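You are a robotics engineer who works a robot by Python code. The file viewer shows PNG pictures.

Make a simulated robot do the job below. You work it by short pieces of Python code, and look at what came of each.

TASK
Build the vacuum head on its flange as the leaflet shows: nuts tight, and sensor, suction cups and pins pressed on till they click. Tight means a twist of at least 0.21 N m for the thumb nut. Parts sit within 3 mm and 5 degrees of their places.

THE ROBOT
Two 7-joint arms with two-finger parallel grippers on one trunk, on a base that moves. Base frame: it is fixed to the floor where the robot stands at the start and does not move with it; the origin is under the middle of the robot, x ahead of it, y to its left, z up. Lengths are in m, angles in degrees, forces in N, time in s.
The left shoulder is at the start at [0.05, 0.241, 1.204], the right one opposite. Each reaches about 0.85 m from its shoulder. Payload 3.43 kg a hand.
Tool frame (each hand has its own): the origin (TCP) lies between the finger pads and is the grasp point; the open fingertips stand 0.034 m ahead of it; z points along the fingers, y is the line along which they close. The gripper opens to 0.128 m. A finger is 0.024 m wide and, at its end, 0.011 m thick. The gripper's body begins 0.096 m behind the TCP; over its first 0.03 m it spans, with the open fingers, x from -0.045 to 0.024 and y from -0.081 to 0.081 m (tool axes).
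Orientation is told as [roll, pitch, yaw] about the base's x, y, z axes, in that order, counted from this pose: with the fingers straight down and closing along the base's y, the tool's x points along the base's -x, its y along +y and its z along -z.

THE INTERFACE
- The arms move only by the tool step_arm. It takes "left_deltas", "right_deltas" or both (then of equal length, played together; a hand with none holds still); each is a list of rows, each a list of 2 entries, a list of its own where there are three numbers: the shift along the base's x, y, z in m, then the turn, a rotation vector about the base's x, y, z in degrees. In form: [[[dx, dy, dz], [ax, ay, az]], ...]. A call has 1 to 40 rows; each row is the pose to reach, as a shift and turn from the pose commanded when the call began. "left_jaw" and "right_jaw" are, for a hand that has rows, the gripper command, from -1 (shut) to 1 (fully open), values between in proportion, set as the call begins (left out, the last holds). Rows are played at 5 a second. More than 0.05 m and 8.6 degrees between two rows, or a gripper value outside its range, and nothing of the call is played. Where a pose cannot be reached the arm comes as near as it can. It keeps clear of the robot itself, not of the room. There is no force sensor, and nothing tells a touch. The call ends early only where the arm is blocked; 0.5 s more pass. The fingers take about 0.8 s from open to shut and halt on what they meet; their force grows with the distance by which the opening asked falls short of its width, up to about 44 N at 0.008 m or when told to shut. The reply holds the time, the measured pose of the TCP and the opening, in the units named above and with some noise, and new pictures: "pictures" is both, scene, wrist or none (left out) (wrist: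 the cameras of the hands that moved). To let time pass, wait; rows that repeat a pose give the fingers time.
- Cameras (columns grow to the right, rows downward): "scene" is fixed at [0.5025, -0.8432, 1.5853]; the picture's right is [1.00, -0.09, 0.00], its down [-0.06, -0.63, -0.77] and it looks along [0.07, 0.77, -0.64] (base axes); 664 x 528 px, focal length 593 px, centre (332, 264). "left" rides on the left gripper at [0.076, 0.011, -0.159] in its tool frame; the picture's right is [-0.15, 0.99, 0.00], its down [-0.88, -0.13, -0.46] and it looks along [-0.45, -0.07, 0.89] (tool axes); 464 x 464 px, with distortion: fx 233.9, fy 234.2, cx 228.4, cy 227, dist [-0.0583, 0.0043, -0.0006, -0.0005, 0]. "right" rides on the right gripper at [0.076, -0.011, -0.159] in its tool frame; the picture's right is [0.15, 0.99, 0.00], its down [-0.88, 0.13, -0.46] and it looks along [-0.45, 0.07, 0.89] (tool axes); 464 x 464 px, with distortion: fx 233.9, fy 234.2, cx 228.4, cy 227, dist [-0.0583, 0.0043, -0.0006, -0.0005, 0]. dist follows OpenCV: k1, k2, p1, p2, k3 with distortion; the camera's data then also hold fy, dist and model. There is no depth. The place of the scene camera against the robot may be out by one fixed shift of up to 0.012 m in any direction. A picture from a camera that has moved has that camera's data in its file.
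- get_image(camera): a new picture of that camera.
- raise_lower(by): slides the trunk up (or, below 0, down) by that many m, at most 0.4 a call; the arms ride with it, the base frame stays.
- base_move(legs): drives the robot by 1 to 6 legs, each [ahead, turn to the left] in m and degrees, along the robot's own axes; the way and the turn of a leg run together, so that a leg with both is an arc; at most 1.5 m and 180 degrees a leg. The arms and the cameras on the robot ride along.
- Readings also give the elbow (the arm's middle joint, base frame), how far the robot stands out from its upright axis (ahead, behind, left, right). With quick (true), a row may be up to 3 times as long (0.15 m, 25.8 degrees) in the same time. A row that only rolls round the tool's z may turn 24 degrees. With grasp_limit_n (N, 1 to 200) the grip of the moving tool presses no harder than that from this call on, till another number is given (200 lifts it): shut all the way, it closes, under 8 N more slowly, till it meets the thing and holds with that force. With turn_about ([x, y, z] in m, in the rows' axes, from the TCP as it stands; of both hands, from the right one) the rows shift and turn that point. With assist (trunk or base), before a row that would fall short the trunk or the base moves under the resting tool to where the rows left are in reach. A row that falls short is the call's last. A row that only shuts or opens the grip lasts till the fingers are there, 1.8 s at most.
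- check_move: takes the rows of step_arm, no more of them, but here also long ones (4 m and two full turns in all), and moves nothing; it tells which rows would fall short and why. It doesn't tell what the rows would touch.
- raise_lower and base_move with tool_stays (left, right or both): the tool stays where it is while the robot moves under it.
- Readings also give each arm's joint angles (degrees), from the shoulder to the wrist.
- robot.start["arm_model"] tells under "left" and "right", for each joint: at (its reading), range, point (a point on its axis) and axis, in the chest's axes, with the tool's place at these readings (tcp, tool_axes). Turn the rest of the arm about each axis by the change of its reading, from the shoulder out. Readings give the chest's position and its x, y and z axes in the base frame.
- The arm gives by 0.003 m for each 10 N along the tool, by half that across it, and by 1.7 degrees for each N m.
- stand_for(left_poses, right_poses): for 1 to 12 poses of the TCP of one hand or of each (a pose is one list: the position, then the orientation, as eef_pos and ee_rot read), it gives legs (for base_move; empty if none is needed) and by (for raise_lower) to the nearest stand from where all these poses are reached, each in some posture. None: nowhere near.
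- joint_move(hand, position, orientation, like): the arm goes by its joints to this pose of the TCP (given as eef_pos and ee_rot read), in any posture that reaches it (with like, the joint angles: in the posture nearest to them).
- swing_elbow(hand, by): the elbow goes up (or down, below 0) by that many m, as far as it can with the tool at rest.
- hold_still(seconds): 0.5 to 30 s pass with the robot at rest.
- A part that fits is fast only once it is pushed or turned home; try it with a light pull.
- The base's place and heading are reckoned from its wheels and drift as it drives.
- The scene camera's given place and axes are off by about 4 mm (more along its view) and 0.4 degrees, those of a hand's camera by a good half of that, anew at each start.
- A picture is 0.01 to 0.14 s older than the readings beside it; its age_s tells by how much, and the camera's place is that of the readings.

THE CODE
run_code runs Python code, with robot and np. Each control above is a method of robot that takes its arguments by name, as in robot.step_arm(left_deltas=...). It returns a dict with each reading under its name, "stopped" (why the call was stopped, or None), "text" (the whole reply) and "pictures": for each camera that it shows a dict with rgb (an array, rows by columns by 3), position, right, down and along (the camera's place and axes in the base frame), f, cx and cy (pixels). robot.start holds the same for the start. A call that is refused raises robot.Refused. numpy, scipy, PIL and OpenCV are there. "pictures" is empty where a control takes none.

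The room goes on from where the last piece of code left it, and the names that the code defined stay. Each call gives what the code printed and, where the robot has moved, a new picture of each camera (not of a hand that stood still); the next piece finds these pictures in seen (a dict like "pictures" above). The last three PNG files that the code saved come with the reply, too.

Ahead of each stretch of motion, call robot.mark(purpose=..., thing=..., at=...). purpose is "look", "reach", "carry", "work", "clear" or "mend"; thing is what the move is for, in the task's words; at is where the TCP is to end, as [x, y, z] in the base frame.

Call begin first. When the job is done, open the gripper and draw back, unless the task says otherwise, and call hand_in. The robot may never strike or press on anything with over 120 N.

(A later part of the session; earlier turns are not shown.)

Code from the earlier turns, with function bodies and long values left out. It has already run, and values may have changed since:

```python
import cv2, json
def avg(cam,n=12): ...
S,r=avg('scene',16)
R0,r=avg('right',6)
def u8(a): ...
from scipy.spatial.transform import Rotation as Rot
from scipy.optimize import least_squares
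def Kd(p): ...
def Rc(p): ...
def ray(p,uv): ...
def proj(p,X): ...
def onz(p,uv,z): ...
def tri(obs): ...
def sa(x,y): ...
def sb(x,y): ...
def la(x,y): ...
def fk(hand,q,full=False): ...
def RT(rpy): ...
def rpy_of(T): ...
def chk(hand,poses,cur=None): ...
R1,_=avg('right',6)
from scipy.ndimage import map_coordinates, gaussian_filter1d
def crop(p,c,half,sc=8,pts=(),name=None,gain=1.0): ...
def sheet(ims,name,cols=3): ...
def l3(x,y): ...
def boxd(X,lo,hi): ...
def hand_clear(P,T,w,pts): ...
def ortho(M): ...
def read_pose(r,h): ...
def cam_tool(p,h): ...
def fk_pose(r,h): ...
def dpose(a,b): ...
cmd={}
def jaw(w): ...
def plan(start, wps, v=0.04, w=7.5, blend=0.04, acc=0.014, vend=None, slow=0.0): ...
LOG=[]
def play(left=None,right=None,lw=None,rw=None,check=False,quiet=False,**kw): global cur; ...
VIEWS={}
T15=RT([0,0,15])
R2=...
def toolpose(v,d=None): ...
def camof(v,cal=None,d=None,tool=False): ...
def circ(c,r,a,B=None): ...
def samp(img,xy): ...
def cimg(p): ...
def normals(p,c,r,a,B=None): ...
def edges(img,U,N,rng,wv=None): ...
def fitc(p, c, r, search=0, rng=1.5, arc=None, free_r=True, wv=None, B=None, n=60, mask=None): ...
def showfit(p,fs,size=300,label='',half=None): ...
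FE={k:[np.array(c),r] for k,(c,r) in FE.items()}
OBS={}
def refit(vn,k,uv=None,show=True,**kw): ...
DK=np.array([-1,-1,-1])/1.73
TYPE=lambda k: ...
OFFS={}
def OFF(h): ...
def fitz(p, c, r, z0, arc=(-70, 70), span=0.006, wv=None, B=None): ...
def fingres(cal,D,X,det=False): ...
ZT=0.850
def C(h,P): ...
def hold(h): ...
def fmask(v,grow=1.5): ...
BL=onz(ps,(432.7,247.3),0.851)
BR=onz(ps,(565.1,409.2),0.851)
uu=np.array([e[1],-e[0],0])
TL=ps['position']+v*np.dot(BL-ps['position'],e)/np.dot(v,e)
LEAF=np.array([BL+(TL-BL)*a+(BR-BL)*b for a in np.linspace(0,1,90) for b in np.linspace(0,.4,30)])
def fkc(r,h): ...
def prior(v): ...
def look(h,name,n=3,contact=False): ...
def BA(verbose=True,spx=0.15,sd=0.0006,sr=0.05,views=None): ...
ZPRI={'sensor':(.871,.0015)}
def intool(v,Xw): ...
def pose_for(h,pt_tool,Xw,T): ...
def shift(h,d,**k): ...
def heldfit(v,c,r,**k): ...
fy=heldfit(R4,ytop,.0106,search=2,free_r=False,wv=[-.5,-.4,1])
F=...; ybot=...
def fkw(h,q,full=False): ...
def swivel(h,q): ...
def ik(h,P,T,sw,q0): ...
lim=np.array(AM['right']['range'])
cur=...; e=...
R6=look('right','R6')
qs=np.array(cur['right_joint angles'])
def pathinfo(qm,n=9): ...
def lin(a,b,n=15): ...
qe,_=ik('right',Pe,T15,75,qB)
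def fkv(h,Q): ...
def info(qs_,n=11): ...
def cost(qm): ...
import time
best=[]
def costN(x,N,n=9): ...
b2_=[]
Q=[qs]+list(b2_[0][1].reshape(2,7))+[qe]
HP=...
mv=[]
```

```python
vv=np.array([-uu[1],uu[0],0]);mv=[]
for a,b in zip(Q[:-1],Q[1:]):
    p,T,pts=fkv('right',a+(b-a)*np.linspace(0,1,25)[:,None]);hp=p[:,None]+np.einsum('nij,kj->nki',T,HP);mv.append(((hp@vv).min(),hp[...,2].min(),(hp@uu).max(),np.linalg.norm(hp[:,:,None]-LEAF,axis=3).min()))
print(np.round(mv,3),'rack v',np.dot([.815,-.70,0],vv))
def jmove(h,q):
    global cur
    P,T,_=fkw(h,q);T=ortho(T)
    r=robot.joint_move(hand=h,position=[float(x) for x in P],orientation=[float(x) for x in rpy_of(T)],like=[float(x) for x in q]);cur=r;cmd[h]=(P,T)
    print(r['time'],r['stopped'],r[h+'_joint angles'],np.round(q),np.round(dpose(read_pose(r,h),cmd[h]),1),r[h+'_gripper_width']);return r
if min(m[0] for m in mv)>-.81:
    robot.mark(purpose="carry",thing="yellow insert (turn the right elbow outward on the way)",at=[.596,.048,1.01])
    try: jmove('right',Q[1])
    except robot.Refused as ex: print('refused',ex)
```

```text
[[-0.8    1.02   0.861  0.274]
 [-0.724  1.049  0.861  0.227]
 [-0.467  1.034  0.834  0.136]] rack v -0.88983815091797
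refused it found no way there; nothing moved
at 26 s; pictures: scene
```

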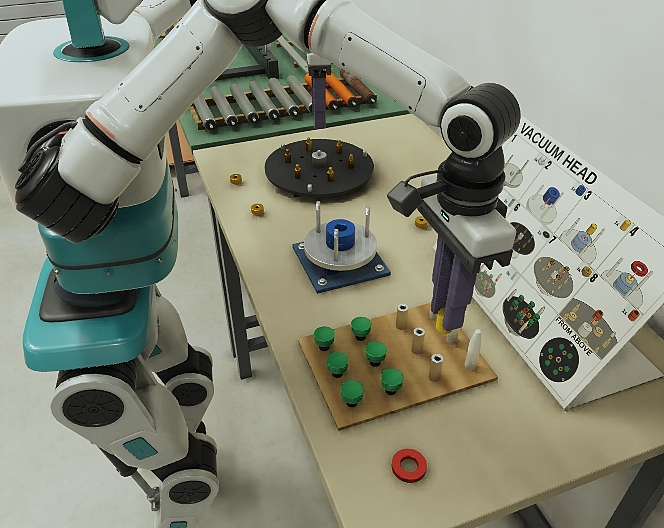

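```python
def lin_poses(a,b,n):
    p,T,_=fkv('right',a+(b-a)*np.linspace(0,1,n+1)[1:,None]);return [(x,ortho(t)) for x,t in zip(p,T)]
s1=lin_poses(Q[0],Q[1],16);s2=lin_poses(Q[1],Q[2],12);s3=lin_poses(Q[2],Q[3],12)
print(play(right=s1,check=True))
print(play(right=s1+s2,check=True))
print(play(right=s1+s2+s3,check=True))
print(cur['text'])
```

```text
every row is in reach
right hand would fall short: row 19, 20, 21, 22, 23, 24, 25, 26, 27, 28 (row 19: the arm would meet the robot's body; short by 0.014 m and 314.0 degrees; another posture of the arm reaches the last pose; with assist the robot looks for a place from which the rows are in reach)
right hand would fall short: row 19, 20, 21, 22, 23, 24, 25, 26, 27, 28, 29, 30, 31, 32, 33, 34, 35, 36, 37, 38, 39, 40 (row 19: the arm would meet the robot's body; short by 0.014 m and 314.0 degrees; another posture of the arm reaches the last pose; with assist the robot looks for a place from which the rows are in reach)
time: 26.0
left_eef_pos: [0.5796, 0.3878, 1.0205]
left_ee_rot: [-0.1, -0.2, 0.0]
left_gripper_width: 0.0606
left_joint angles: [100.7, 64.0, -94.2, 102.1, 95.6, -94.1, 32.2]
left_elbow: [0.3143, 0.5308, 1.2317]
right_eef_pos: [0.6927, -0.3281, 1.0905]
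right_ee_rot: [0.0, 0.0, 14.7]
right_gripper_width: 0.021
right_joint angles: [131.2, -16.2, 128.4, 85.5, 47.0, 74.1, 121.9]
right_elbow: [0.4663, -0.1373, 1.3972]
right joints allow a turn about the tool's z of: [0.0, -300.0]
trunk travel left (down, up): [-0.375, 0.026]
robot x, y, heading: [0.167, 0.0032, 5.9]
stands out: [0.536, 0.28, 0.574, 0.449]
chest position: [0.1677, 0.0009, 1.2036]
chest axes: [[0.9947, 0.1028, 0.0], [-0.1028, 0.9947, -0.0001], [0.0, 0.0001, 1.0]]
at 26 s; pictures: scene
```

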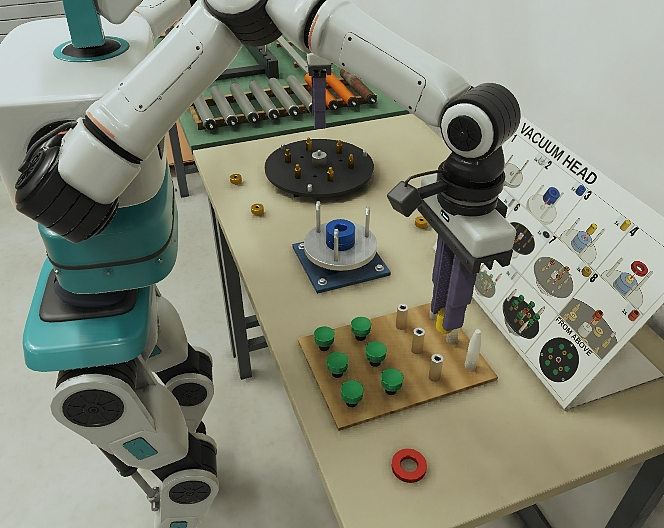

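```python
def dirT(az,tilt,roll=0):
    # tool pointing `tilt` from straight down toward azimuth az, reached from T15 by the shortest turn, then rolled
    ax=np.array([np.sin(np.radians(az)),-np.cos(np.radians(az)),0]);return Rot.from_rotvec(ax*np.radians(tilt)).as_matrix()@RT([0,0,15+roll])
def trial(wps):
    t0=time.time();t=play(right=wps,check=True);return t,time.time()-t0
END=(np.array([.596,.048,1.05]),T15)
n=0
for P1 in ([.85,-.40,1.17],[.75,-.42,1.15]):
  for az,tilt in ((-40,75),(-15,90),(-15,115)):
    for P2,az2,tilt2 in (([.80,-.25,1.17],30,80),([.72,-.2,1.15],60,70)):
        t,dt=trial([(np.array(P1),dirT(az,tilt)),(np.array(P2),dirT(az2,tilt2)),END]);print(P1,az,tilt,P2,az2,round(dt,1),t[:150])
```

```text
[0.85, -0.4, 1.17] -40 75 [0.8, -0.25, 1.17] 30 0.3 right hand would fall short: row 1, 2, 3 (row 1: the arm would meet the robot's body; short by 0.106 m and 41.0 degrees; another posture of the arm re
[0.85, -0.4, 1.17] -40 75 [0.72, -0.2, 1.15] 60 0.3 right hand would fall short: row 1, 2, 3 (row 1: the arm would meet the robot's body; short by 0.106 m and 41.0 degrees; another posture of the arm re
[0.85, -0.4, 1.17] -15 90 [0.8, -0.25, 1.17] 30 0.3 right hand would fall short: row 1, 2, 3 (row 1: the arm would meet the robot's body; short by 0.068 m and 32.0 degrees; another posture of the arm re
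[0.85, -0.4, 1.17] -15 90 [0.72, -0.2, 1.15] 60 0.2 right hand would fall short: row 1, 2, 3 (row 1: the arm would meet the robot's body; short by 0.068 m and 32.0 degrees; another posture of the arm re
[0.85, -0.4, 1.17] -15 115 [0.8, -0.25, 1.17] 30 0.4 right hand would fall short: row 1, 2, 3 (row 1: the arm would meet the robot's body; short by 0.105 m and 62.0 degrees; another posture of the arm re
[0.85, -0.4, 1.17] -15 115 [0.72, -0.2, 1.15] 60 0.3 right hand would fall short: row 1, 2, 3 (row 1: the arm would meet the robot's body; short by 0.105 m and 62.0 degrees; another posture of the arm re
[0.75, -0.42, 1.15] -40 75 [0.8, -0.25, 1.17] 30 0.3 right hand would fall short: row 1, 2, 3 (row 1: the arm would meet the robot's body; short by 0.068 m and 41.0 degrees; another posture of the arm re
[0.75, -0.42, 1.15] -40 75 [0.72, -0.2, 1.15] 60 0.3 right hand would fall short: row 1, 2, 3 (row 1: the arm would meet the robot's body; short by 0.068 m and 41.0 degrees; another posture of the arm re
[0.75, -0.42, 1.15] -15 90 [0.8, -0.25, 1.17] 30 0.2 right hand would fall short: row 1, 2, 3 (row 1: the arm would meet the robot's body; short by 0.021 m and 15.0 degrees; another posture of the arm re
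[0.75, -0.42, 1.15] -15 90 [0.72, -0.2, 1.15] 60 0.2 right hand would fall short: row 1, 2, 3 (row 1: the arm would meet the robot's body; short by 0.021 m and 15.0 degrees; another posture of the arm re
[0.75, -0.42, 1.15] -15 115 [0.8, -0.25, 1.17] 30 0.2 right hand would fall short: row 1, 2, 3 (row 1: joint 5 at its end (1 is at the shoulder); short by 0.047 m and 44.0 degrees; another posture of the 
[0.75, -0.42, 1.15] -15 115 [0.72, -0.2, 1.15] 60 0.2 right hand would fall short: row 1, 2, 3 (row 1: joint 5 at its end (1 is at the shoulder); short by 0.047 m and 44.0 degrees; another posture of the
at 26 s; pictures: scene
```

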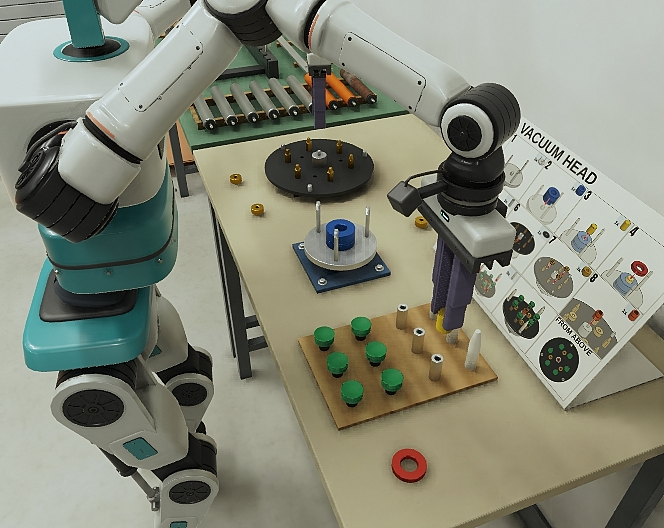

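```python
play(right=plan(cmd['right'],[s1[2],s1[5]]))
print([l for l in cur['text'].split('\n') if 'allow' in l])
qs=np.array(cur['right_joint angles'])
s=least_squares(costN,np.clip(b2_[0][1],np.tile(lim[:,0]+9,2),np.tile(lim[:,1]-9,2)),args=(2,),bounds=(np.tile(lim[:,0]+8,2),np.tile(lim[:,1]-8,2)),max_nfev=60,x_scale=30)
Q=[qs]+list(s.x.reshape(2,7))+[qe];o=info(Q);print(round(s.cost,3),np.round(s.x),'len %.2f dev %.2f minz %.2f leaf %.2f tilt %.0f'%(o[:,10].sum(),o[:,0].max(),o[:,2].min(),o[:,3].min(),o[:,6].max()))
print(np.round(info(Q,4),2)[:,[0,2,3,4,6,7,8,9]])
def rackv(Q):
    mv=[]
    for a,b in zip(Q[:-1],Q[1:]):
        p,T,pts=fkv('right',a+(b-a)*np.linspace(0,1,25)[:,None]);hp=p[:,None]+np.einsum('nij,kj->nki',T,HP);mv.append(((hp@vv).min(),hp[...,2].min(),(hp@uu).max(),np.linalg.norm(hp[:,:,None]-LEAF,axis=3).min()))
    return np.round(mv,3)
print(rackv(Q))
```

```text
t=28.6 right n=11 cmd [ 0.8377 -0.5077  1.0959] [-52.3   2.1  37.7] err [ 0.58 -0.98 -0.21 -0.17 -0.08 -0.03] fk [ 0.7 -0.9 -0.1] w 0.021 q [113.7, -12.3, 120.7, 76.6, 46.2, 21.3, 104.6] chest 1.2038
["right joints allow a turn about the tool's z of: [80.0, -330.0]"]
0.77 [  80.   -7.  100.   73.   29.  -74.   87.   64.    8.  -19.   92.  -17. -107.   75.] len 1.06 dev 0.15 minz 1.03 leaf 0.14 tilt 108
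[[  0.     1.06   0.22   0.71  52.48   0.84  -0.51   1.1 ]
 [  0.08   1.07   0.24   0.72  82.02   0.88  -0.56   1.15]
 [  0.09   1.07   0.21   0.79 102.98   0.92  -0.52   1.18]
 [  0.     1.03   0.14   0.83 107.49   0.92  -0.41   1.15]
 [  0.     1.03   0.14   0.83 107.49   0.92  -0.41   1.15]
 [  0.06   1.07   0.15   0.83  84.48   0.91  -0.37   1.23]
 [  0.05   1.05   0.15   0.82  59.27   0.88  -0.3    1.24]
 [  0.     1.03   0.16   0.79  58.95   0.84  -0.23   1.21]
 [  0.     1.03   0.16   0.79  58.95   0.84  -0.23   1.21]
 [  0.15   1.1    0.14   0.82  54.32   0.81  -0.     1.23]
 [  0.11   1.1    0.18   0.72  30.63   0.7    0.08   1.15]
 [  0.     1.03   0.26   0.63   0.     0.6    0.05   1.09]]
[[-0.822  1.033  0.832  0.289]
 [-0.716  1.033  0.833  0.231]
 [-0.474  1.034  0.83   0.137]]
at 29 s; pictures: scene, right
```

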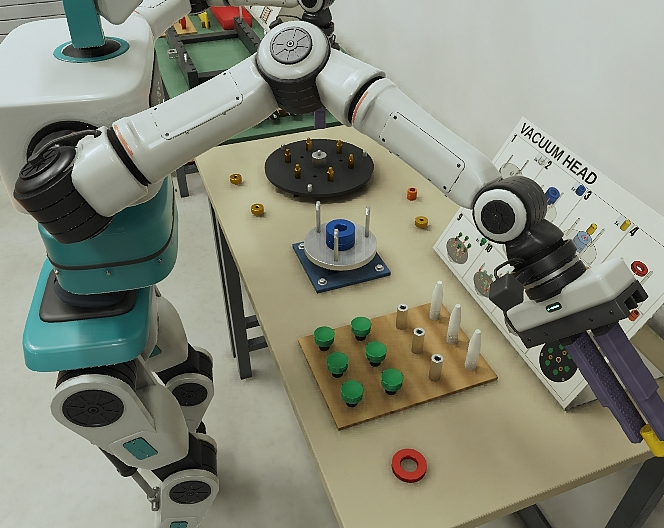

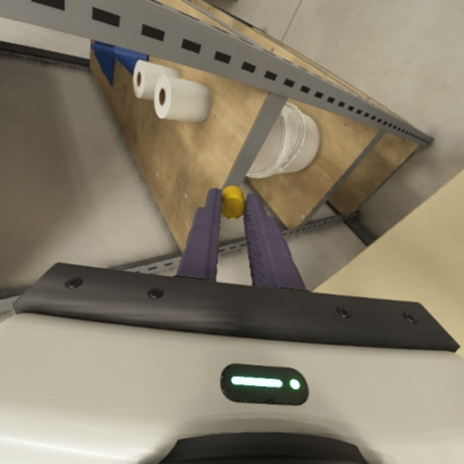

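```python
def costN(x,N,n=9):
    Q=[qs]+list(x[:7*N].reshape(N,7))+[qe];o=info(Q,n);h=lambda x:np.maximum(0,x)
    dq=np.diff(np.array(Q),axis=0);q2=np.array([q[1] for q in Q[1:]])
    return np.r_[o[:,10].sum(),h(o[:,0]-.14)*20,h(o[:,1]-.02)*20,h(1.028-o[:,2])*20,h(.14-o[:,3])*20,h(o[:,4]-.85)*20,h(-.75-o[:,7:10]@vv)*20,o[:,6]/900,h(o[:,6]-100)/100,dq.ravel()/500,h(-6-q2)/5]
s=least_squares(costN,np.clip(s.x,np.tile(lim[:,0]+13,2),np.tile(lim[:,1]-13,2)),args=(2,),bounds=(np.tile(lim[:,0]+12,2),np.tile(lim[:,1]-12,2)),max_nfev=80,x_scale=30)
Q=[qs]+list(s.x.reshape(2,7))+[qe];o=info(Q);print(round(s.cost,3),np.round(s.x),'len %.2f dev %.2f minz %.2f leaf %.2f tilt %.0f'%(o[:,10].sum(),o[:,0].max(),o[:,2].min(),o[:,3].min(),o[:,6].max()))
rv=rackv(Q);print(rv)
if rv[:,0].min()>-.81 and rv[:,1].min()>1.015 and rv[:,3].min()>.1:
    try: jmove('right',Q[1])
    except robot.Refused as ex: print('refused',ex)
```

```text
0.824 [  89.   -6.  113.   68.   30.  -69.   91.   65.    4.  -24.   92.  -20. -103.   79.] len 1.08 dev 0.14 minz 1.03 leaf 0.14 tilt 113
[[-0.803  1.044  0.851  0.282]
 [-0.72   1.044  0.851  0.186]
 [-0.413  1.034  0.839  0.135]]
refused it found no way there; nothing moved
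at 29 s; pictures: scene
```

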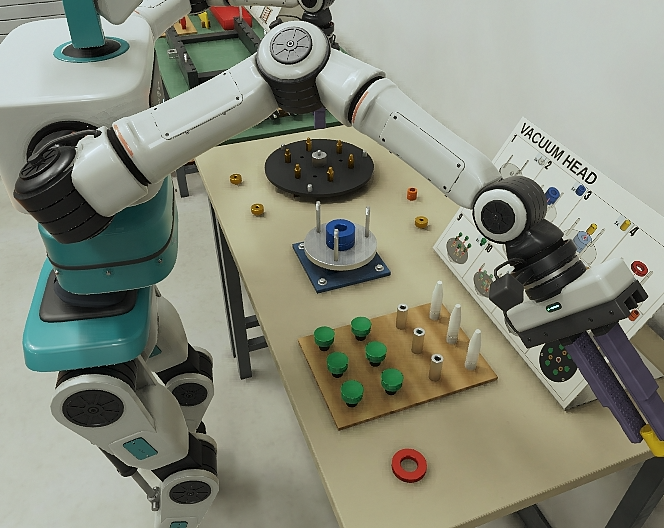

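```python
s1=lin_poses(Q[0],Q[1],14)
def roll(pose,a): return (pose[0],pose[1]@Rot.from_euler('z',a,degrees=True).as_matrix())
print(play(right=s1,check=True))
for a in (-1,1):
    print(a,play(right=s1+[roll(s1[-1],a*x) for x in (60,120,170)],check=True))
s2=lin_poses(Q[1],Q[2],12);s3=lin_poses(Q[2],Q[3],12)
print(play(right=s1+s2+s3,check=True))
```

```text
every row is in reach
-1 right hand would fall short: row 17 (row 17: joint 3, 5 at its end (1 is at the shoulder); short by 0.002 m and 26.0 degrees; another posture of the arm reaches the last pose; with assist the robot looks for a place from which the rows are in reach)
1 right hand would fall short: row 16, 17 (row 16: joint 3, 7 at its end (1 is at the shoulder); short by 0.002 m and 17.0 degrees; another posture of the arm reaches the last pose; with assist the robot looks for a place from which the rows are in reach)
right hand would fall short: row 21 (row 21: the arm would meet the robot's body; short by 0.02 m and 274.0 degrees; another posture of the arm reaches the last pose; with assist the robot looks for a place from which the rows are in reach)
at 29 s; pictures: scene
```

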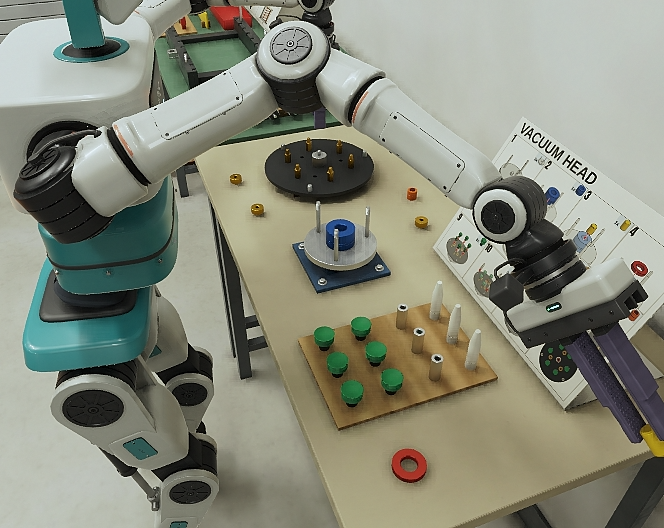

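```python
def rows_of(h,s):
    out=[];prev=np.zeros(3)
    for P,T in s:
        r=Rot.from_matrix(T@cmd[h][1].T).as_rotvec(degrees=True);a=np.linalg.norm(r)
        if a>1e-6: r=min([r,r*(a-360)/a,r*(a+360)/a],key=lambda x:np.linalg.norm(x-prev))
        prev=r;out.append([[float(x) for x in P-cmd[h][0]],[float(x) for x in r]])
    return out
def play(left=None,right=None,lw=None,rw=None,check=False,quiet=False,**kw):
    global cur
    seq={h:list(s) for h,s in (('left',left),('right',right)) if s is not None}
    n=max(len(s) for s in seq.values());a={}
    for h,s in seq.items():
        s+= [s[-1]]*(n-len(s));a[h+'_deltas']=rows_of(h,s)
    if check: return robot.check_move(**a)['text']
    if lw is not None: a['left_jaw']=jaw(lw)
    if rw is not None: a['right_jaw']=jaw(rw)
    r=robot.step_arm(**a,**kw);cur=r
    for h,s in seq.items():
        cmd[h]=s[-1];d=dpose(read_pose(r,h),cmd[h]);d2=dpose(fk_pose(r,h),cmd[h]);LOG.append((h,cmd[h],r))
        if not quiet: print(f"t={r['time']} {h} n={n} cmd",cmd[h][0],np.round(rpy_of(cmd[h][1]),1),'err',np.round(d,2),'fk',np.round(d2[:3],1),'w',r[h+'_gripper_width'],'q',r[h+'_joint angles'],'chest',r['chest position'][2])
    if r['stopped']: print('STOPPED',r['stopped'],r['text'])
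    return r
print(np.round([r[1] for r in rows_of('right',s1+s2+s3)][::3]).tolist())
print(play(right=s1+s2,check=True))
print(play(right=s1+s2+s3,check=True))
for a in (-1,1):
    print(a,play(right=s1+[roll(s1[-1],a*x) for x in range(20,240,20)],check=True))
```

```text
[[-6.0, -2.0, 2.0], [-24.0, -7.0, 11.0], [-41.0, -12.0, 21.0], [-56.0, -18.0, 33.0], [-70.0, -25.0, 46.0], [-99.0, -11.0, 65.0], [-130.0, 22.0, 87.0], [-152.0, 66.0, 102.0], [-161.0, 122.0, 104.0], [-202.0, 128.0, 79.0], [-255.0, 90.0, 50.0], [-290.0, 19.0, 45.0], [-276.0, -85.0, 93.0]]
every row is in reach
every row is in reach
-1 every row is in reach
1 right hand would fall short: row 20, 21, 22, 23, 24, 25 (row 20: joint 3, 7 at its end (1 is at the shoulder); short by 0.0 m and 18.0 degrees; another posture of the arm reaches the last pose; with assist the robot looks for a place from which the rows are in reach)
at 29 s; pictures: scene
```

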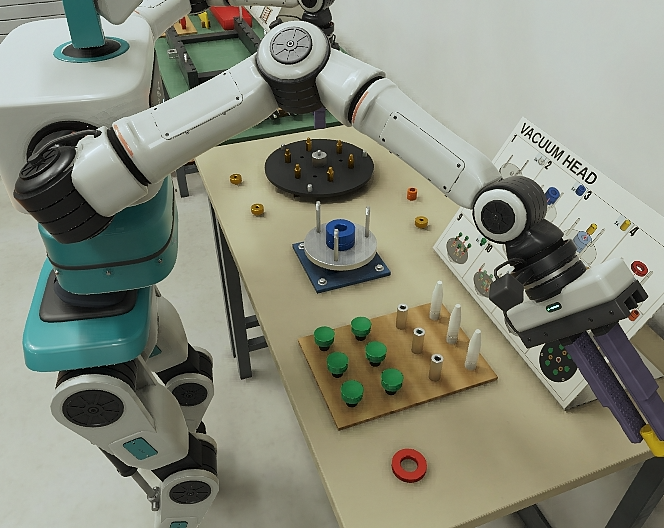

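```python
def jpath(Q,beta,n=400):
    # blend of the polyline and its Bezier curve in joint space
    t=np.linspace(0,1,n)[:,None];B=(1-t)**3*Q[0]+3*t*(1-t)**2*Q[1]+3*t*t*(1-t)*Q[2]+t**3*Q[3]
    L=np.stack([np.interp(t[:,0],[0,1/3,2/3,1],[q[k] for q in Q]) for k in range(7)],1)
    pad=np.r_[2*L[0]-L[80:0:-1],L,2*L[-1]-L[-2:-82:-1]];L=gaussian_filter1d(pad,18,axis=0)[80:-80]
    return beta*B+(1-beta)*L
def resample(J,dv=.04,dw=7.0):
    p,T,_=fkv('right',J);Rr=Rot.from_matrix(T);st=np.maximum(np.linalg.norm(np.diff(p,axis=0),axis=1)/dv,np.degrees((Rr[1:]*Rr[:-1].inv()).magnitude())/dw)
    s=np.r_[0,np.cumsum(st)];n=int(np.ceil(s[-1]));idx=np.searchsorted(s,s[-1]*np.arange(1,n+1)/n-1e-9)
    return [(p[i],ortho(T[i])) for i in idx]
for beta in (1,.6,.3,0):
    J=jpath(Q,beta);sq=resample(J);p,T,pts=fkv('right',J);hp=p[::8,None]+np.einsum('nij,kj->nki',T[::8],HP)
    sub=sq[::2]+[sq[-1]] if len(sq)>36 else sq
    print(beta,len(sq),np.round([(hp@vv).min(),hp[...,2].min(),(hp@uu).max(),np.linalg.norm(hp[:,:,None]-LEAF,axis=3).min()],3),play(right=sub,check=True)[:120])
```

```text
1 48 [-0.836  1.038  0.828  0.21 ] every row is in reach
0.6 49 [-0.822  1.037  0.853  0.179] every row is in reach
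0.3 51 [-0.812  1.037  0.85   0.155] every row is in reach
0 54 [-0.803  1.037  0.844  0.135] every row is in reach
at 29 s; pictures: scene
```

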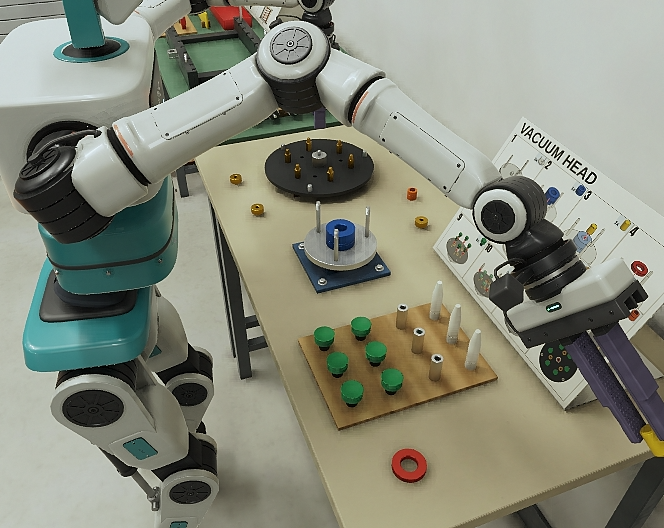

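```python
sq=resample(jpath(Q,.3));A_=sq[:22]
rw_=np.array([[0,0,0]]+[r[1] for r in rows_of('right',A_)]);print(np.linalg.norm(np.diff(rw_,axis=0),axis=1).max())
robot.mark(purpose="carry",thing="yellow insert (the right elbow turns outward on the way)",at=[.596,.048,1.01])
play(right=A_)
Ph=pose_for('right',ybot,[F[0],F[1],.96],T15)[0]
B_=sq[22:-1]+plan(sq[-2],[(np.array([Ph[0],Ph[1],1.06]),T15),(Ph,T15)],v=.03,acc=.03,vend=.01)
t=play(right=B_,check=True);print(len(B_),t)
if not cur['stopped'] and cur['right_joint angles'][5]<0 and t.startswith('every'):
    play(right=B_);R5=look('right','R5');S7,_=avg('scene',4);S7['hand']='scene'
    p=camof(R5);fb=fitc(p,[F[0],F[1],.931],.028,search=3,mask=fmask(R5));print(fb['c'],fb['r'],fb['ok'])
    fy=heldfit(R5,fy['c'],.0106,search=2,free_r=False,wv=[-.7,-.6,1]);print(fy['c'])
    sheet([showfit(camof(R5,tool=True),fy,450,half=25),showfit(p,fb,450),crop(R5,(232,185),90,5)],'a.png',3)
```

```text
7.82275880967035
t=33.5 right n=22 cmd [ 0.9144 -0.3791  1.3245] [101.7  60.4 -65.1] err [ 0.83  0.29 -1.69  0.   -0.01  0.02] fk [ 0.2  1.6 -1.7] w 0.021 q [89.1, -6.0, 70.6, 77.8, 7.3, -78.5, 78.8] chest 1.2038
32 every row is in reach
t=40.5 right n=32 cmd [0.5949 0.048  1.0121] [ 0.  0. 15.] err [ 1.26  0.64  0.2   0.15 -0.17  0.  ] fk [ 1.9 -1.   1.2] w 0.021 q [86.2, 11.5, -78.3, 91.5, 86.3, -100.9, 70.2] chest 1.2095
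[0.5953 0.0484 0.931 ] 0.02773764943887513 0.48333333333333334
[0.0007 0.0002 0.0258]
at 41 s; pictures: scene, right
```

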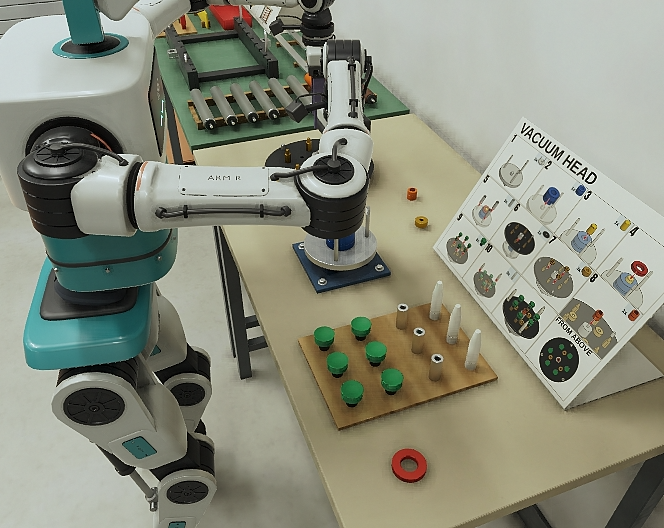

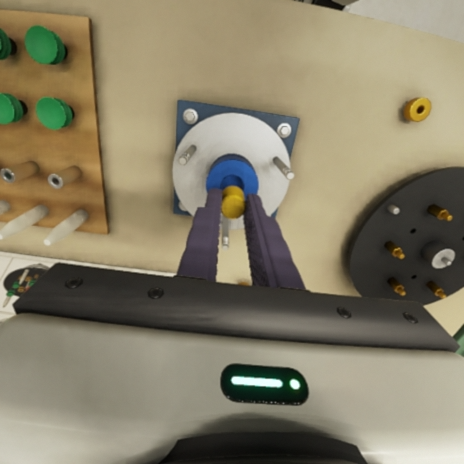

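```python
def autoobs(vn,keys=None,search=2.5,show=False):
    v=VIEWS[vn];p=camof(v);m=fmask(v);m[262:]=True;out=[]
    for k in (keys or PRESENT):
        c,r=FE[k];d=c-p['position']
        if d@p['along']<.05 or np.degrees(np.arccos(d@p['along']/np.linalg.norm(d)))>52: continue
        U=proj(p,circ(c,r,np.linspace(0,6.283,24)));ins=(U.min(1)>4)&(U.max(1)<459)
        vis=ins&~m[np.clip(U[:,1].astype(int),0,463),np.clip(U[:,0].astype(int),0,463)]
        if vis.mean()<(.6 if r>.05 else .95): continue
        t=TYPE(k);wv=DK if t in('bolt','boss') else np.array([0,-.3,-1.]) if t=='sp' else None
        f=fitc(p,c,r,search=search,wv=wv,mask=m,n=120 if r>.05 else 60,free_r=r<.05)
        if f['ok']>(.5 if r>.05 else .75) and abs(f['r']-r)<.0009 and np.linalg.norm(f['uv']-proj(p,c))<4:
            f['s']=.3 if t in('bolt','nut') else .2;OBS[vn,k]=f;out.append(k)
    return out
FE['yellow'][1]=.0106
for k in FE:
    if k[:3]=='cup': FE[k][1]=.0167
    if k[:3]=='nut': FE[k][1]=.0137
PRESENT=[k for k in FE if k not in('blue','blueold','yellow')]
print(autoobs('R5'),autoobs('R6'))
FE['body']=[np.array([F[0],F[1],.931]),.028];ZPRI['body']=(.931,.001)
X=BA();print(FE['flange'],R5['d']*1000)
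p=camof(R5);m=fmask(R5);cv2.circle(m.view(np.uint8),tuple(int(x) for x in proj(camof(R5,tool=True),ybot)),15,1,-1)
fb=fitc(p,[F[0],F[1],.931],.028,search=1,mask=m,wv=[1,.6,-.3],arc=(-110,110));fh=fitc(p,fb['c'],.0115,arc=(-70,70),wv=[0,.5,1]);print(fb['c'],fb['r'],fh['c'],fh['r'])
pt=camof(R5,tool=True)
f1=heldfit(R5,fy['c'],.0106,free_r=False,wv=[-.7,-.6,1],arc=(110,250));f2=heldfit(R5,fy['c']+[0,0,.0268],.0106,free_r=False,wv=[-.7,-.6,1],arc=(-70,70));print(f1['c'],f2['c'])
print('target in tool',intool(R5,fb['c']))
sheet([showfit(pt,[f1,f2],600,half=25),showfit(p,[fb,fh],600)],'b.png',3)
```

```text
['nut2', 'flange', 'cupA', 'cupD', 'sp1', 'bolt1', 'bolt2'] ['red', 'cupA', 'cupB', 'cupC', 'cupD', 'cupE', 'cupF', 'sp1', 'sp2', 'bolt1', 'bolt3']
left [ 1.15  0.16 -0.46] [ 0.12 -0.22  0.02]
right [-1.85 -4.06  2.13] [-0.19 -0.15  0.01]
scene [ -4.3  -10.05   0.66] [ 0.06 -0.19  0.15]
L1 [ 0.7 -0.6  0.5] vs prior [ 0.4 -0.2  0.5] | L10 [ 0.1 -0.1 -0.6] vs prior [ 0.  -0.2 -0. ] | L2 [ 2.2 -1.   1. ] vs prior [ 0.1 -0.4  0.5] | L3 [-0.2 -0.8 -1.3] vs prior [-0.1 -0.2 -0.2] | L4 [ 0.4  0.5 -0.7] vs prior [ 0.3  0.3 -0.1] | L5 [ 0.4  0.1 -1. ] vs prior [-0.1  0.3 -0.6] | L7 [-0.3 -0.   0.1] vs prior [-0.7 -0.3 -0.5] | L8 [-0.5 -1.1 -1.2] vs prior [-0.2  0.2 -0.2] | R1 [0.3 0.5 0.2] vs prior [0.  0.5 0.2] | R2 [1.2 0.8 0.3] vs prior [-0.1 -0.4 -0.3] | R3 [ 1.  -0.2 -0. ] vs prior [ 0.1  0.4 -0.2] | R5 [1.3 0.3 1. ] vs prior [0.4 0.1 0.3] | R6 [1.3 1.3 0.4] vs prior [-0.2  0.   0.2] | 
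rms 0.08909004859318652 {}
[array([0.5957, 0.0482, 0.8967]), 0.07] [ 1.2699  0.3414  0.975   1.8997 -3.5498  0.8578]
[0.5946 0.048  0.931 ] 0.027707114344030052 [0.5952 0.0479 0.931 ] 0.012226718255574733
[-0.0007  0.0016  0.0258] [0.     0.0001 0.0526]
target in tool [0.0019 0.     0.0821]
at 41 s; pictures: b.png
```

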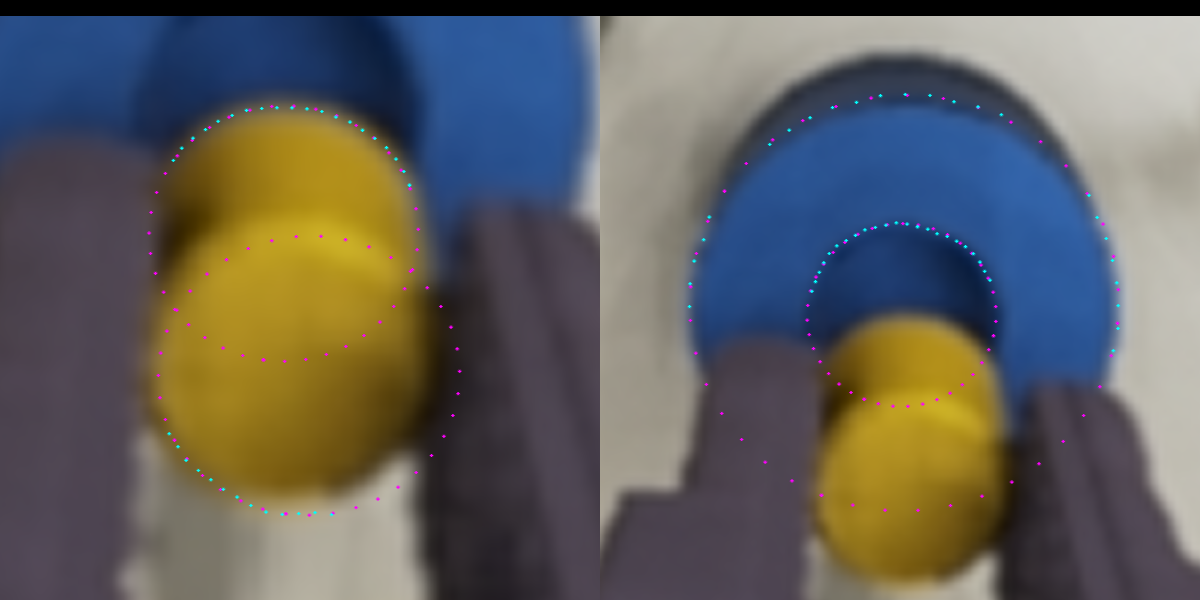

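```python
def tshift(h,d): return cmd[h][1]@np.array(d,float)
d=tshift('right',[.0010,-.0002,0]);P0=cmd['right'][0]
play(right=plan(cmd['right'],[(P0+d+[0,0,-.012],T15),(P0+d+[0,0,-.047],T15)],v=.015,vend=.006,slow=.022));cur['contact']=1
R7=look('right','R7',contact=True);print(autoobs('R7'))
def relocate(vn,sd=.0007,sr=.06):
    # pose of one view from its observations, with map and calibration held fixed
    v=VIEWS[vn];ks=[k for vv,k in OBS if vv==vn];pr=prior(v)
    if not ks: v['d']=pr;return
    X=np.array([FE[k][0] for k in ks]);U=np.array([OBS[vn,k]['uv'] for k in ks]);sg=np.array([OBS[vn,k].get('s',.2) for k in ks])[:,None]
    def res(d):
        e=(proj(camof(v,d=d),X)-U)/sg;return np.r_[(e/(1+(e/3)**2)**.25).ravel(),(d-pr)[:3]/sd,(d-pr)[3:]/np.radians(sr)]
    s=least_squares(res,pr,x_scale=1e-3);v['d']=s.x;v['rms']=np.sqrt(np.mean((proj(camof(v),X)-U)**2))
relocate('R7');print(R7['d'][:3]*1000,toolpose(R7)[0])
sheet([crop(R5,(232,200),40,7),crop(R7,(232,200),40,7)],'a.png')
```

```text
t=42.4 right n=7 cmd [0.594  0.0475 0.9651] [ 0.  0. 15.] err [ 0.78  0.59  1.2   0.05 -0.19 -0.  ] fk [ 1.  -0.4  1.4] w 0.021 q [81.6, 12.0, -81.3, 92.2, 81.9, -97.1, 69.9] chest 1.2095
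['flange', 'sp1', 'bolt1', 'bolt2']
[1.0209 0.5611 1.5071] [0.595  0.0481 0.9666]
at 42 s; pictures: scene, right, a.png
```

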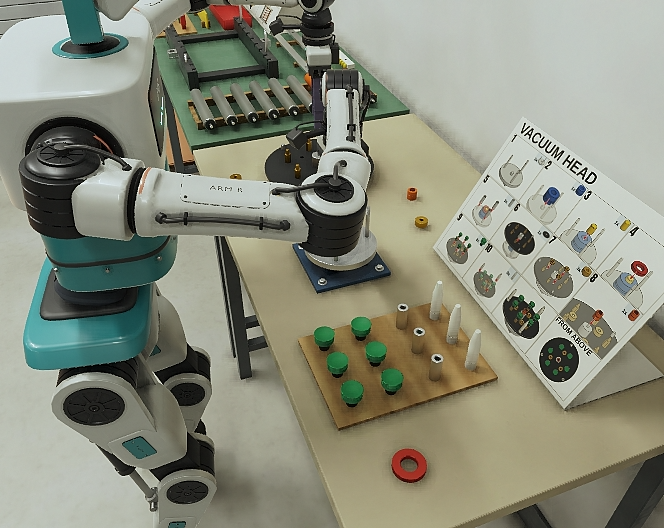

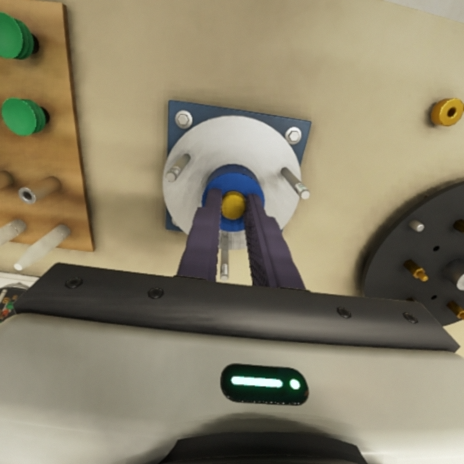

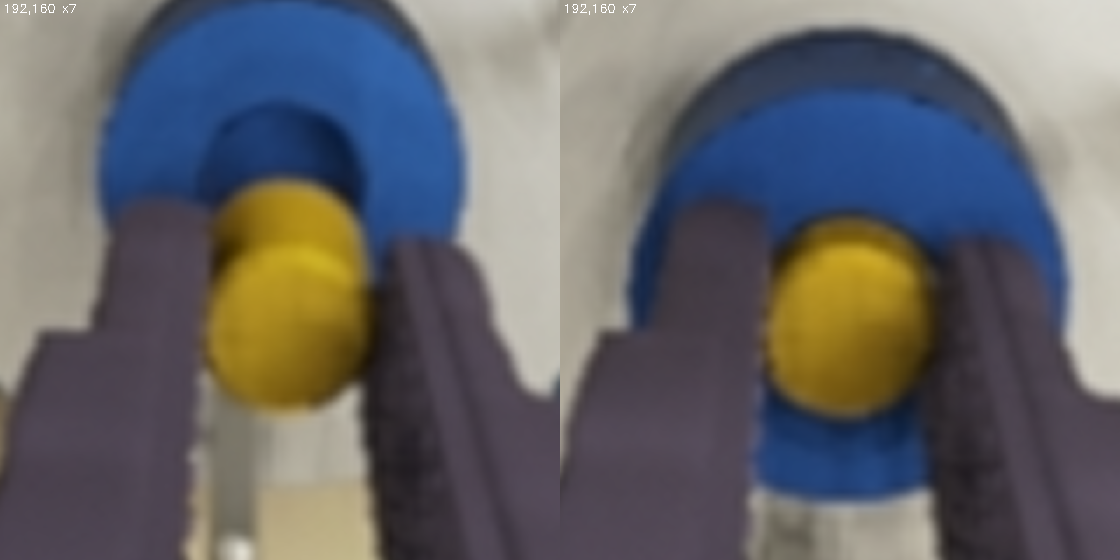

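```python
def hop(h,Pt,Tt,zc,v=.045,vend=.008,slow=.015,blend=.04):
    # up to the cruising height, across, and straight down
    P0,T0=cmd[h];Pt=np.array(Pt,float);w=[]
    if zc>P0[2]+.003: w.append((np.r_[P0[:2],zc],T0))
    w.append((np.r_[Pt[:2],max(zc,Pt[2])],Tt))
    if zc>Pt[2]+.003: w.append((Pt,Tt))
    return plan(cmd[h],w,v=v,vend=vend,slow=slow,blend=blend)
def safe(h,pl,**k):
    t=play(**{h:pl},check=True)
    if not t.startswith('every'): raise RuntimeError(t)
    return play(**{h:pl},**k)
OFFS['right']=np.array([.001,.0004,.0005])
robot.mark(purpose="clear",thing="yellow insert",at=list(cmd['right'][0]+[0,0,.07]))
play(right=hold('right'),rw=.066,quiet=True)
R8=look('right','R8')
Rd=FE['red'][0];Pg=np.r_[Rd[:2],ZT+.0017+.034]
robot.mark(purpose="reach",thing="red ring",at=list(Pg))
P0=cmd['right'][0]
safe('right',plan(cmd['right'],[(np.r_[P0[:2],1.04],T15),(np.r_[C('right',Pg)[:2],.99],T15),(C('right',Pg),T15)],v=.045,vend=.007,slow=.015))
R9=look('right','R9');print(autoobs('R9',[k for k in PRESENT if k!='red']));relocate('R9');print(R9['d'][:3]*1000)
p=camof(R9);fr=fitc(p,Rd,.024,search=4,mask=fmask(R9));print(fr['c'],fr['r'],fr['ok'],intool(R9,fr['c']))
S8,_=avg('scene',4);S8['hand']='scene'
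sheet([crop(R8,(232,200),40,7),showfit(p,fr,560),crop(S8,(340,235),40,7)],'a.png')
```

```text
t=47.7 right n=20 cmd [ 0.6451 -0.4089  0.8852] [ 0.  0. 15.] err [ 1.8   0.44 -0.8   0.1   0.03  0.1 ] fk [ 2.   0.7 -0.1] w 0.0662 q [67.0, 73.5, -78.1, 92.2, 83.3, -80.2, 9.4] chest 1.213
['cupC']
[ 2.1204 -0.0895 -0.5043]
[ 0.6465 -0.4081  0.8576] 0.023827547287724106 0.9 [0.0004 0.001  0.0271]
at 48 s; pictures: scene, right, a.png
```

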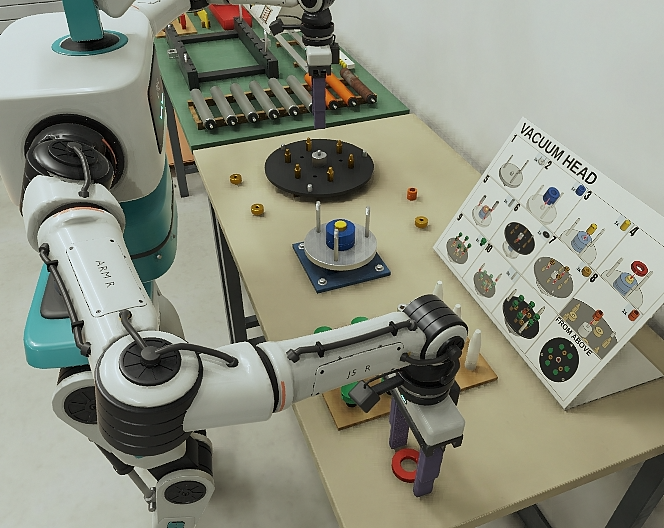

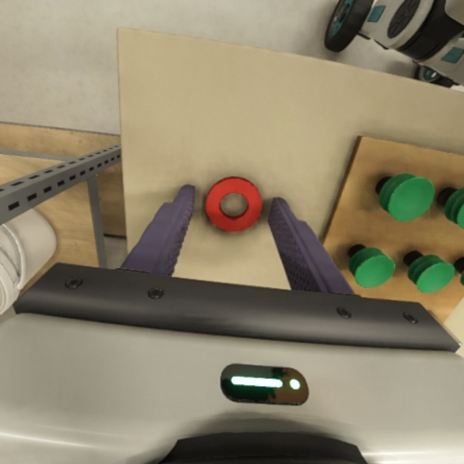

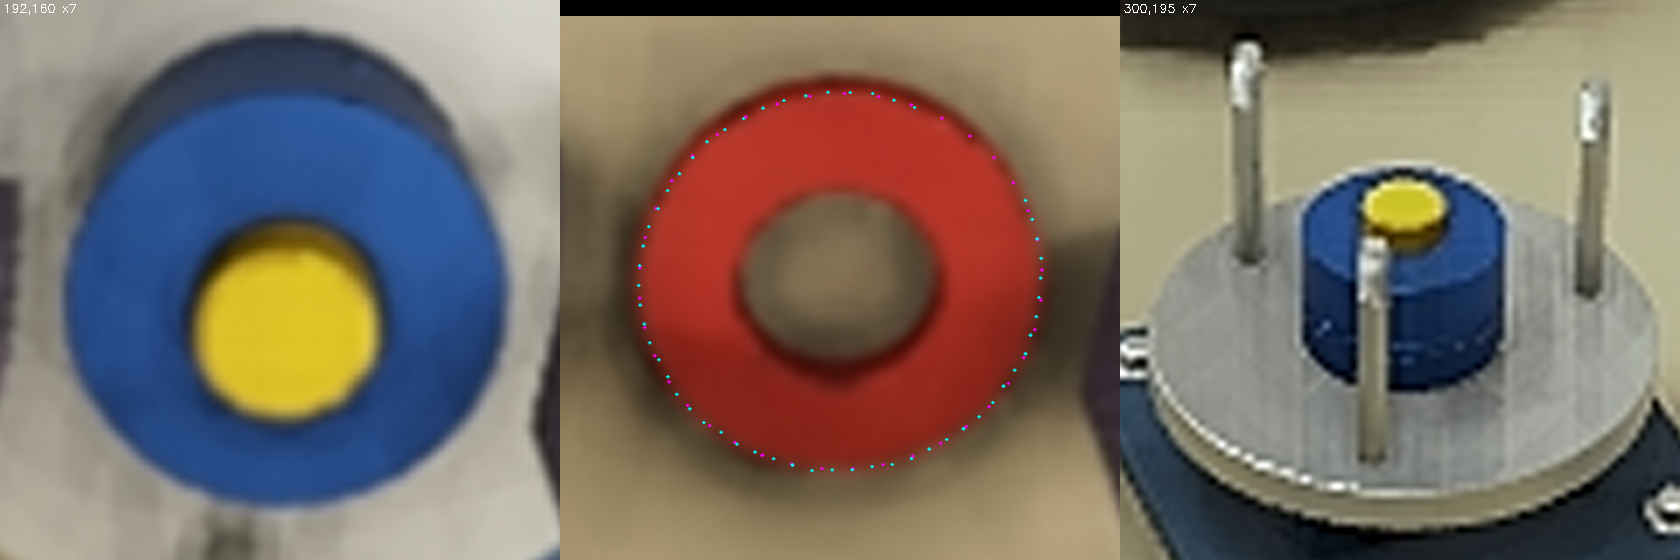

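```python
VIEWS['S8']=S8;S8['name']='S8'
autoobs('R8');relocate('R8')
fa=fitc(camof(R8),[F[0],F[1],.939],.0106,search=3,wv=DK);fs=fitc(camof(S8),[F[0],F[1],.939],.0106,search=3,wv=[-.7,-.7,0]);Yt,e_=tri([(camof(R8),fa['uv']),(camof(S8),fs['uv'])]);print('yellow top',Yt,e_)
fa=fitc(camof(R8),[F[0],F[1],.931],.028,search=2);fs=fitc(camof(S8),[F[0],F[1],.931],.028,search=2);print('blue top',tri([(camof(R8),fa['uv']),(camof(S8),fs['uv'])]))
play(right=hold('right'),rw=0,grasp_limit_n=15);cur['contact']=1
R10=look('right','R10',contact=True)
fr2=heldfit(R10,intool(R9,fr['c']),.024,search=2,free_r=False);print(fr2['c'],fr2['ok'])
assert .045<cur['right_gripper_width']<.05
rbot=fr2['c']+[0,0,.0078];Ph=pose_for('right',rbot,[Yt[0],Yt[1],.953],T15)[0];P0=cmd['right'][0]
robot.mark(purpose="carry",thing="red ring",at=list(Ph-[0,0,.022]))
safe('right',plan(cmd['right'],[(np.r_[P0[:2],.985],T15),(np.r_[Ph[:2],1.04],T15),(Ph,T15)],v=.045,vend=.012,slow=.01))
R11=look('right','R11');print(autoobs('R11'));relocate('R11');print(R11['d'][:3]*1000,R11['rms'])
fr3=heldfit(R11,fr2['c'],.024,search=1,free_r=False);print(fr3['c'],fr3['ok'],'target',intool(R11,Yt))
p=camof(R11)
sheet([showfit(camof(R11,tool=True),[fr3,dict(U=proj(p,circ(Yt,.0106,np.linspace(0,6.28,30))),E=np.zeros((0,2)))],700,half=45)],'a.png')
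```

```text
yellow top [0.5954 0.0482 0.9396] [array([-0.1,  0.2]), array([-0.1,  0.1])]
blue top (array([0.5957, 0.0486, 0.9314]), [array([-0. ,  0.1]), array([-0.,  0.])])
t=49.5 right n=1 cmd [ 0.6451 -0.4089  0.8852] [ 0.  0. 15.] err [ 2.1   1.74 -1.1   0.1   0.03  0.1 ] fk [ 2.   0.9 -0.1] w 0.0471 q [67.0, 73.5, -78.1, 92.3, 83.2, -80.2, 9.6] chest 1.213
[0.0007 0.     0.0271] 0.5666666666666667
t=53.6 right n=18 cmd [0.5951 0.0479 0.9874] [ 0.  0. 15.] err [ 1.13  0.56  0.98  0.1   0.03 -0.  ] fk [2.  0.1 1.4] w 0.0471 q [88.2, 12.0, -84.6, 91.6, 88.4, -95.1, 70.2] chest 1.2066
['nut2', 'flange', 'cupD', 'sp1', 'bolt1', 'bolt2']
[0.6391 1.4335 1.2762] 0.0916115692057632
[ 0.0009 -0.      0.0271] 0.5 target [ 0.0005 -0.0011  0.0491]
at 54 s; pictures: scene, right, a.png
```

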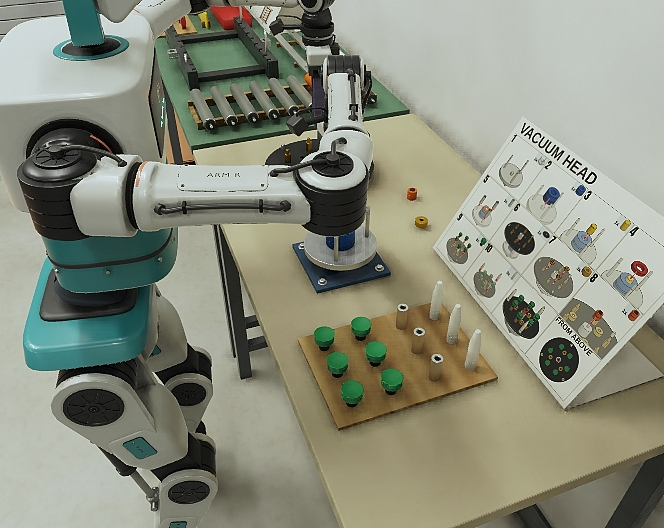

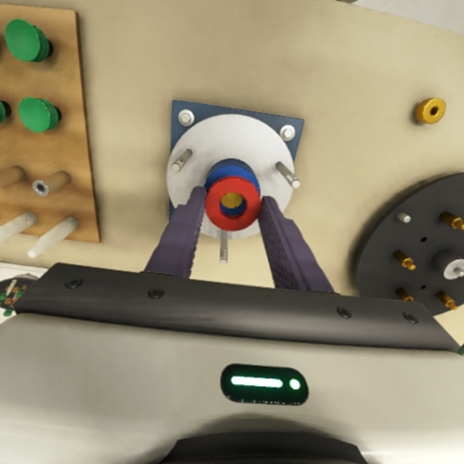

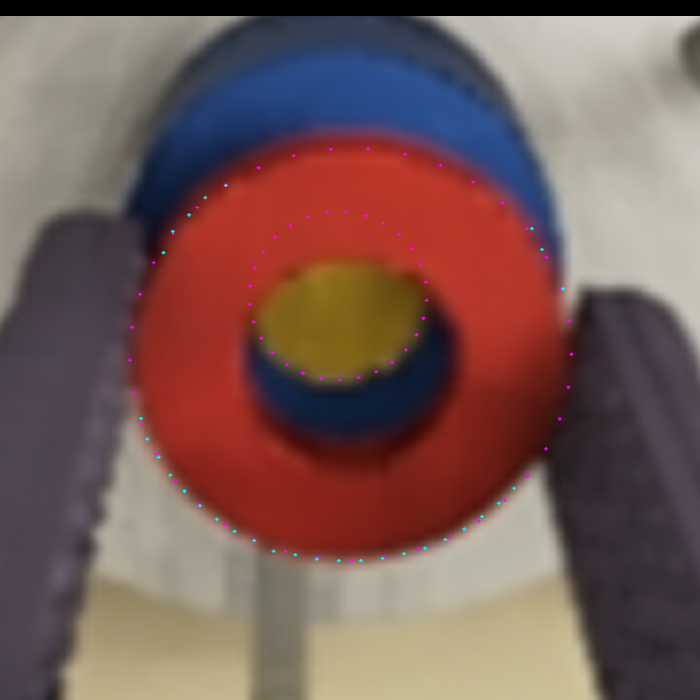

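```python
d=tshift('right',[-.0004,-.0011,0]);P0=cmd['right'][0]
play(right=plan(cmd['right'],[(P0+d+[0,0,-.007],T15),(P0+d+[0,0,-.0226],T15)],v=.007,vend=.005,slow=.015));cur['contact']=1
R12=look('right','R12',contact=True);autoobs('R12');relocate('R12');print(R12['d'][:3]*1000,R12['rms'])
fr3=heldfit(R12,fr2['c'],.024,search=1,free_r=False);P,T=toolpose(R12);print(fr3['c'],P+T@fr3['c'])
# studs
ims=[showfit(camof(R12,tool=True),fr3,360,half=45)]
for a in (15,135,255):
    tip=np.r_[F[:2]+.055*np.array([np.cos(np.radians(a)),np.sin(np.radians(a))]),.965]
    for vn in ('S','L7','R5','R7','R12'):
        p=camof(VIEWS[vn]);U=np.r_[proj(p,circ(tip,.004,np.linspace(0,6.28,16))),proj(p,circ(tip-[0,0,.0683],.004,np.linspace(0,6.28,16)))]
        ims.append(crop(p,proj(p,tip-[0,0,.02]),22,8,[(U,(255,0,255))]))
sheet(ims[1:],'b.png',5);sheet(ims[:1],'a.png')
```

```text
t=54.8 right n=5 cmd [0.5957 0.047  0.9648] [ 0.  0. 15.] err [ 1.76  1.32  2.68  0.12 -0.07  0.1 ] fk [2.2 0.4 2.3] w 0.0471 q [86.0, 12.3, -85.9, 91.6, 86.3, -93.2, 69.9] chest 1.2067
[0.6997 1.192  2.5998] 0.08499199386070672
[0.0009 0.     0.0271] [0.5956 0.0481 0.9403]
at 55 s; pictures: scene, right, b.png, a.png
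```

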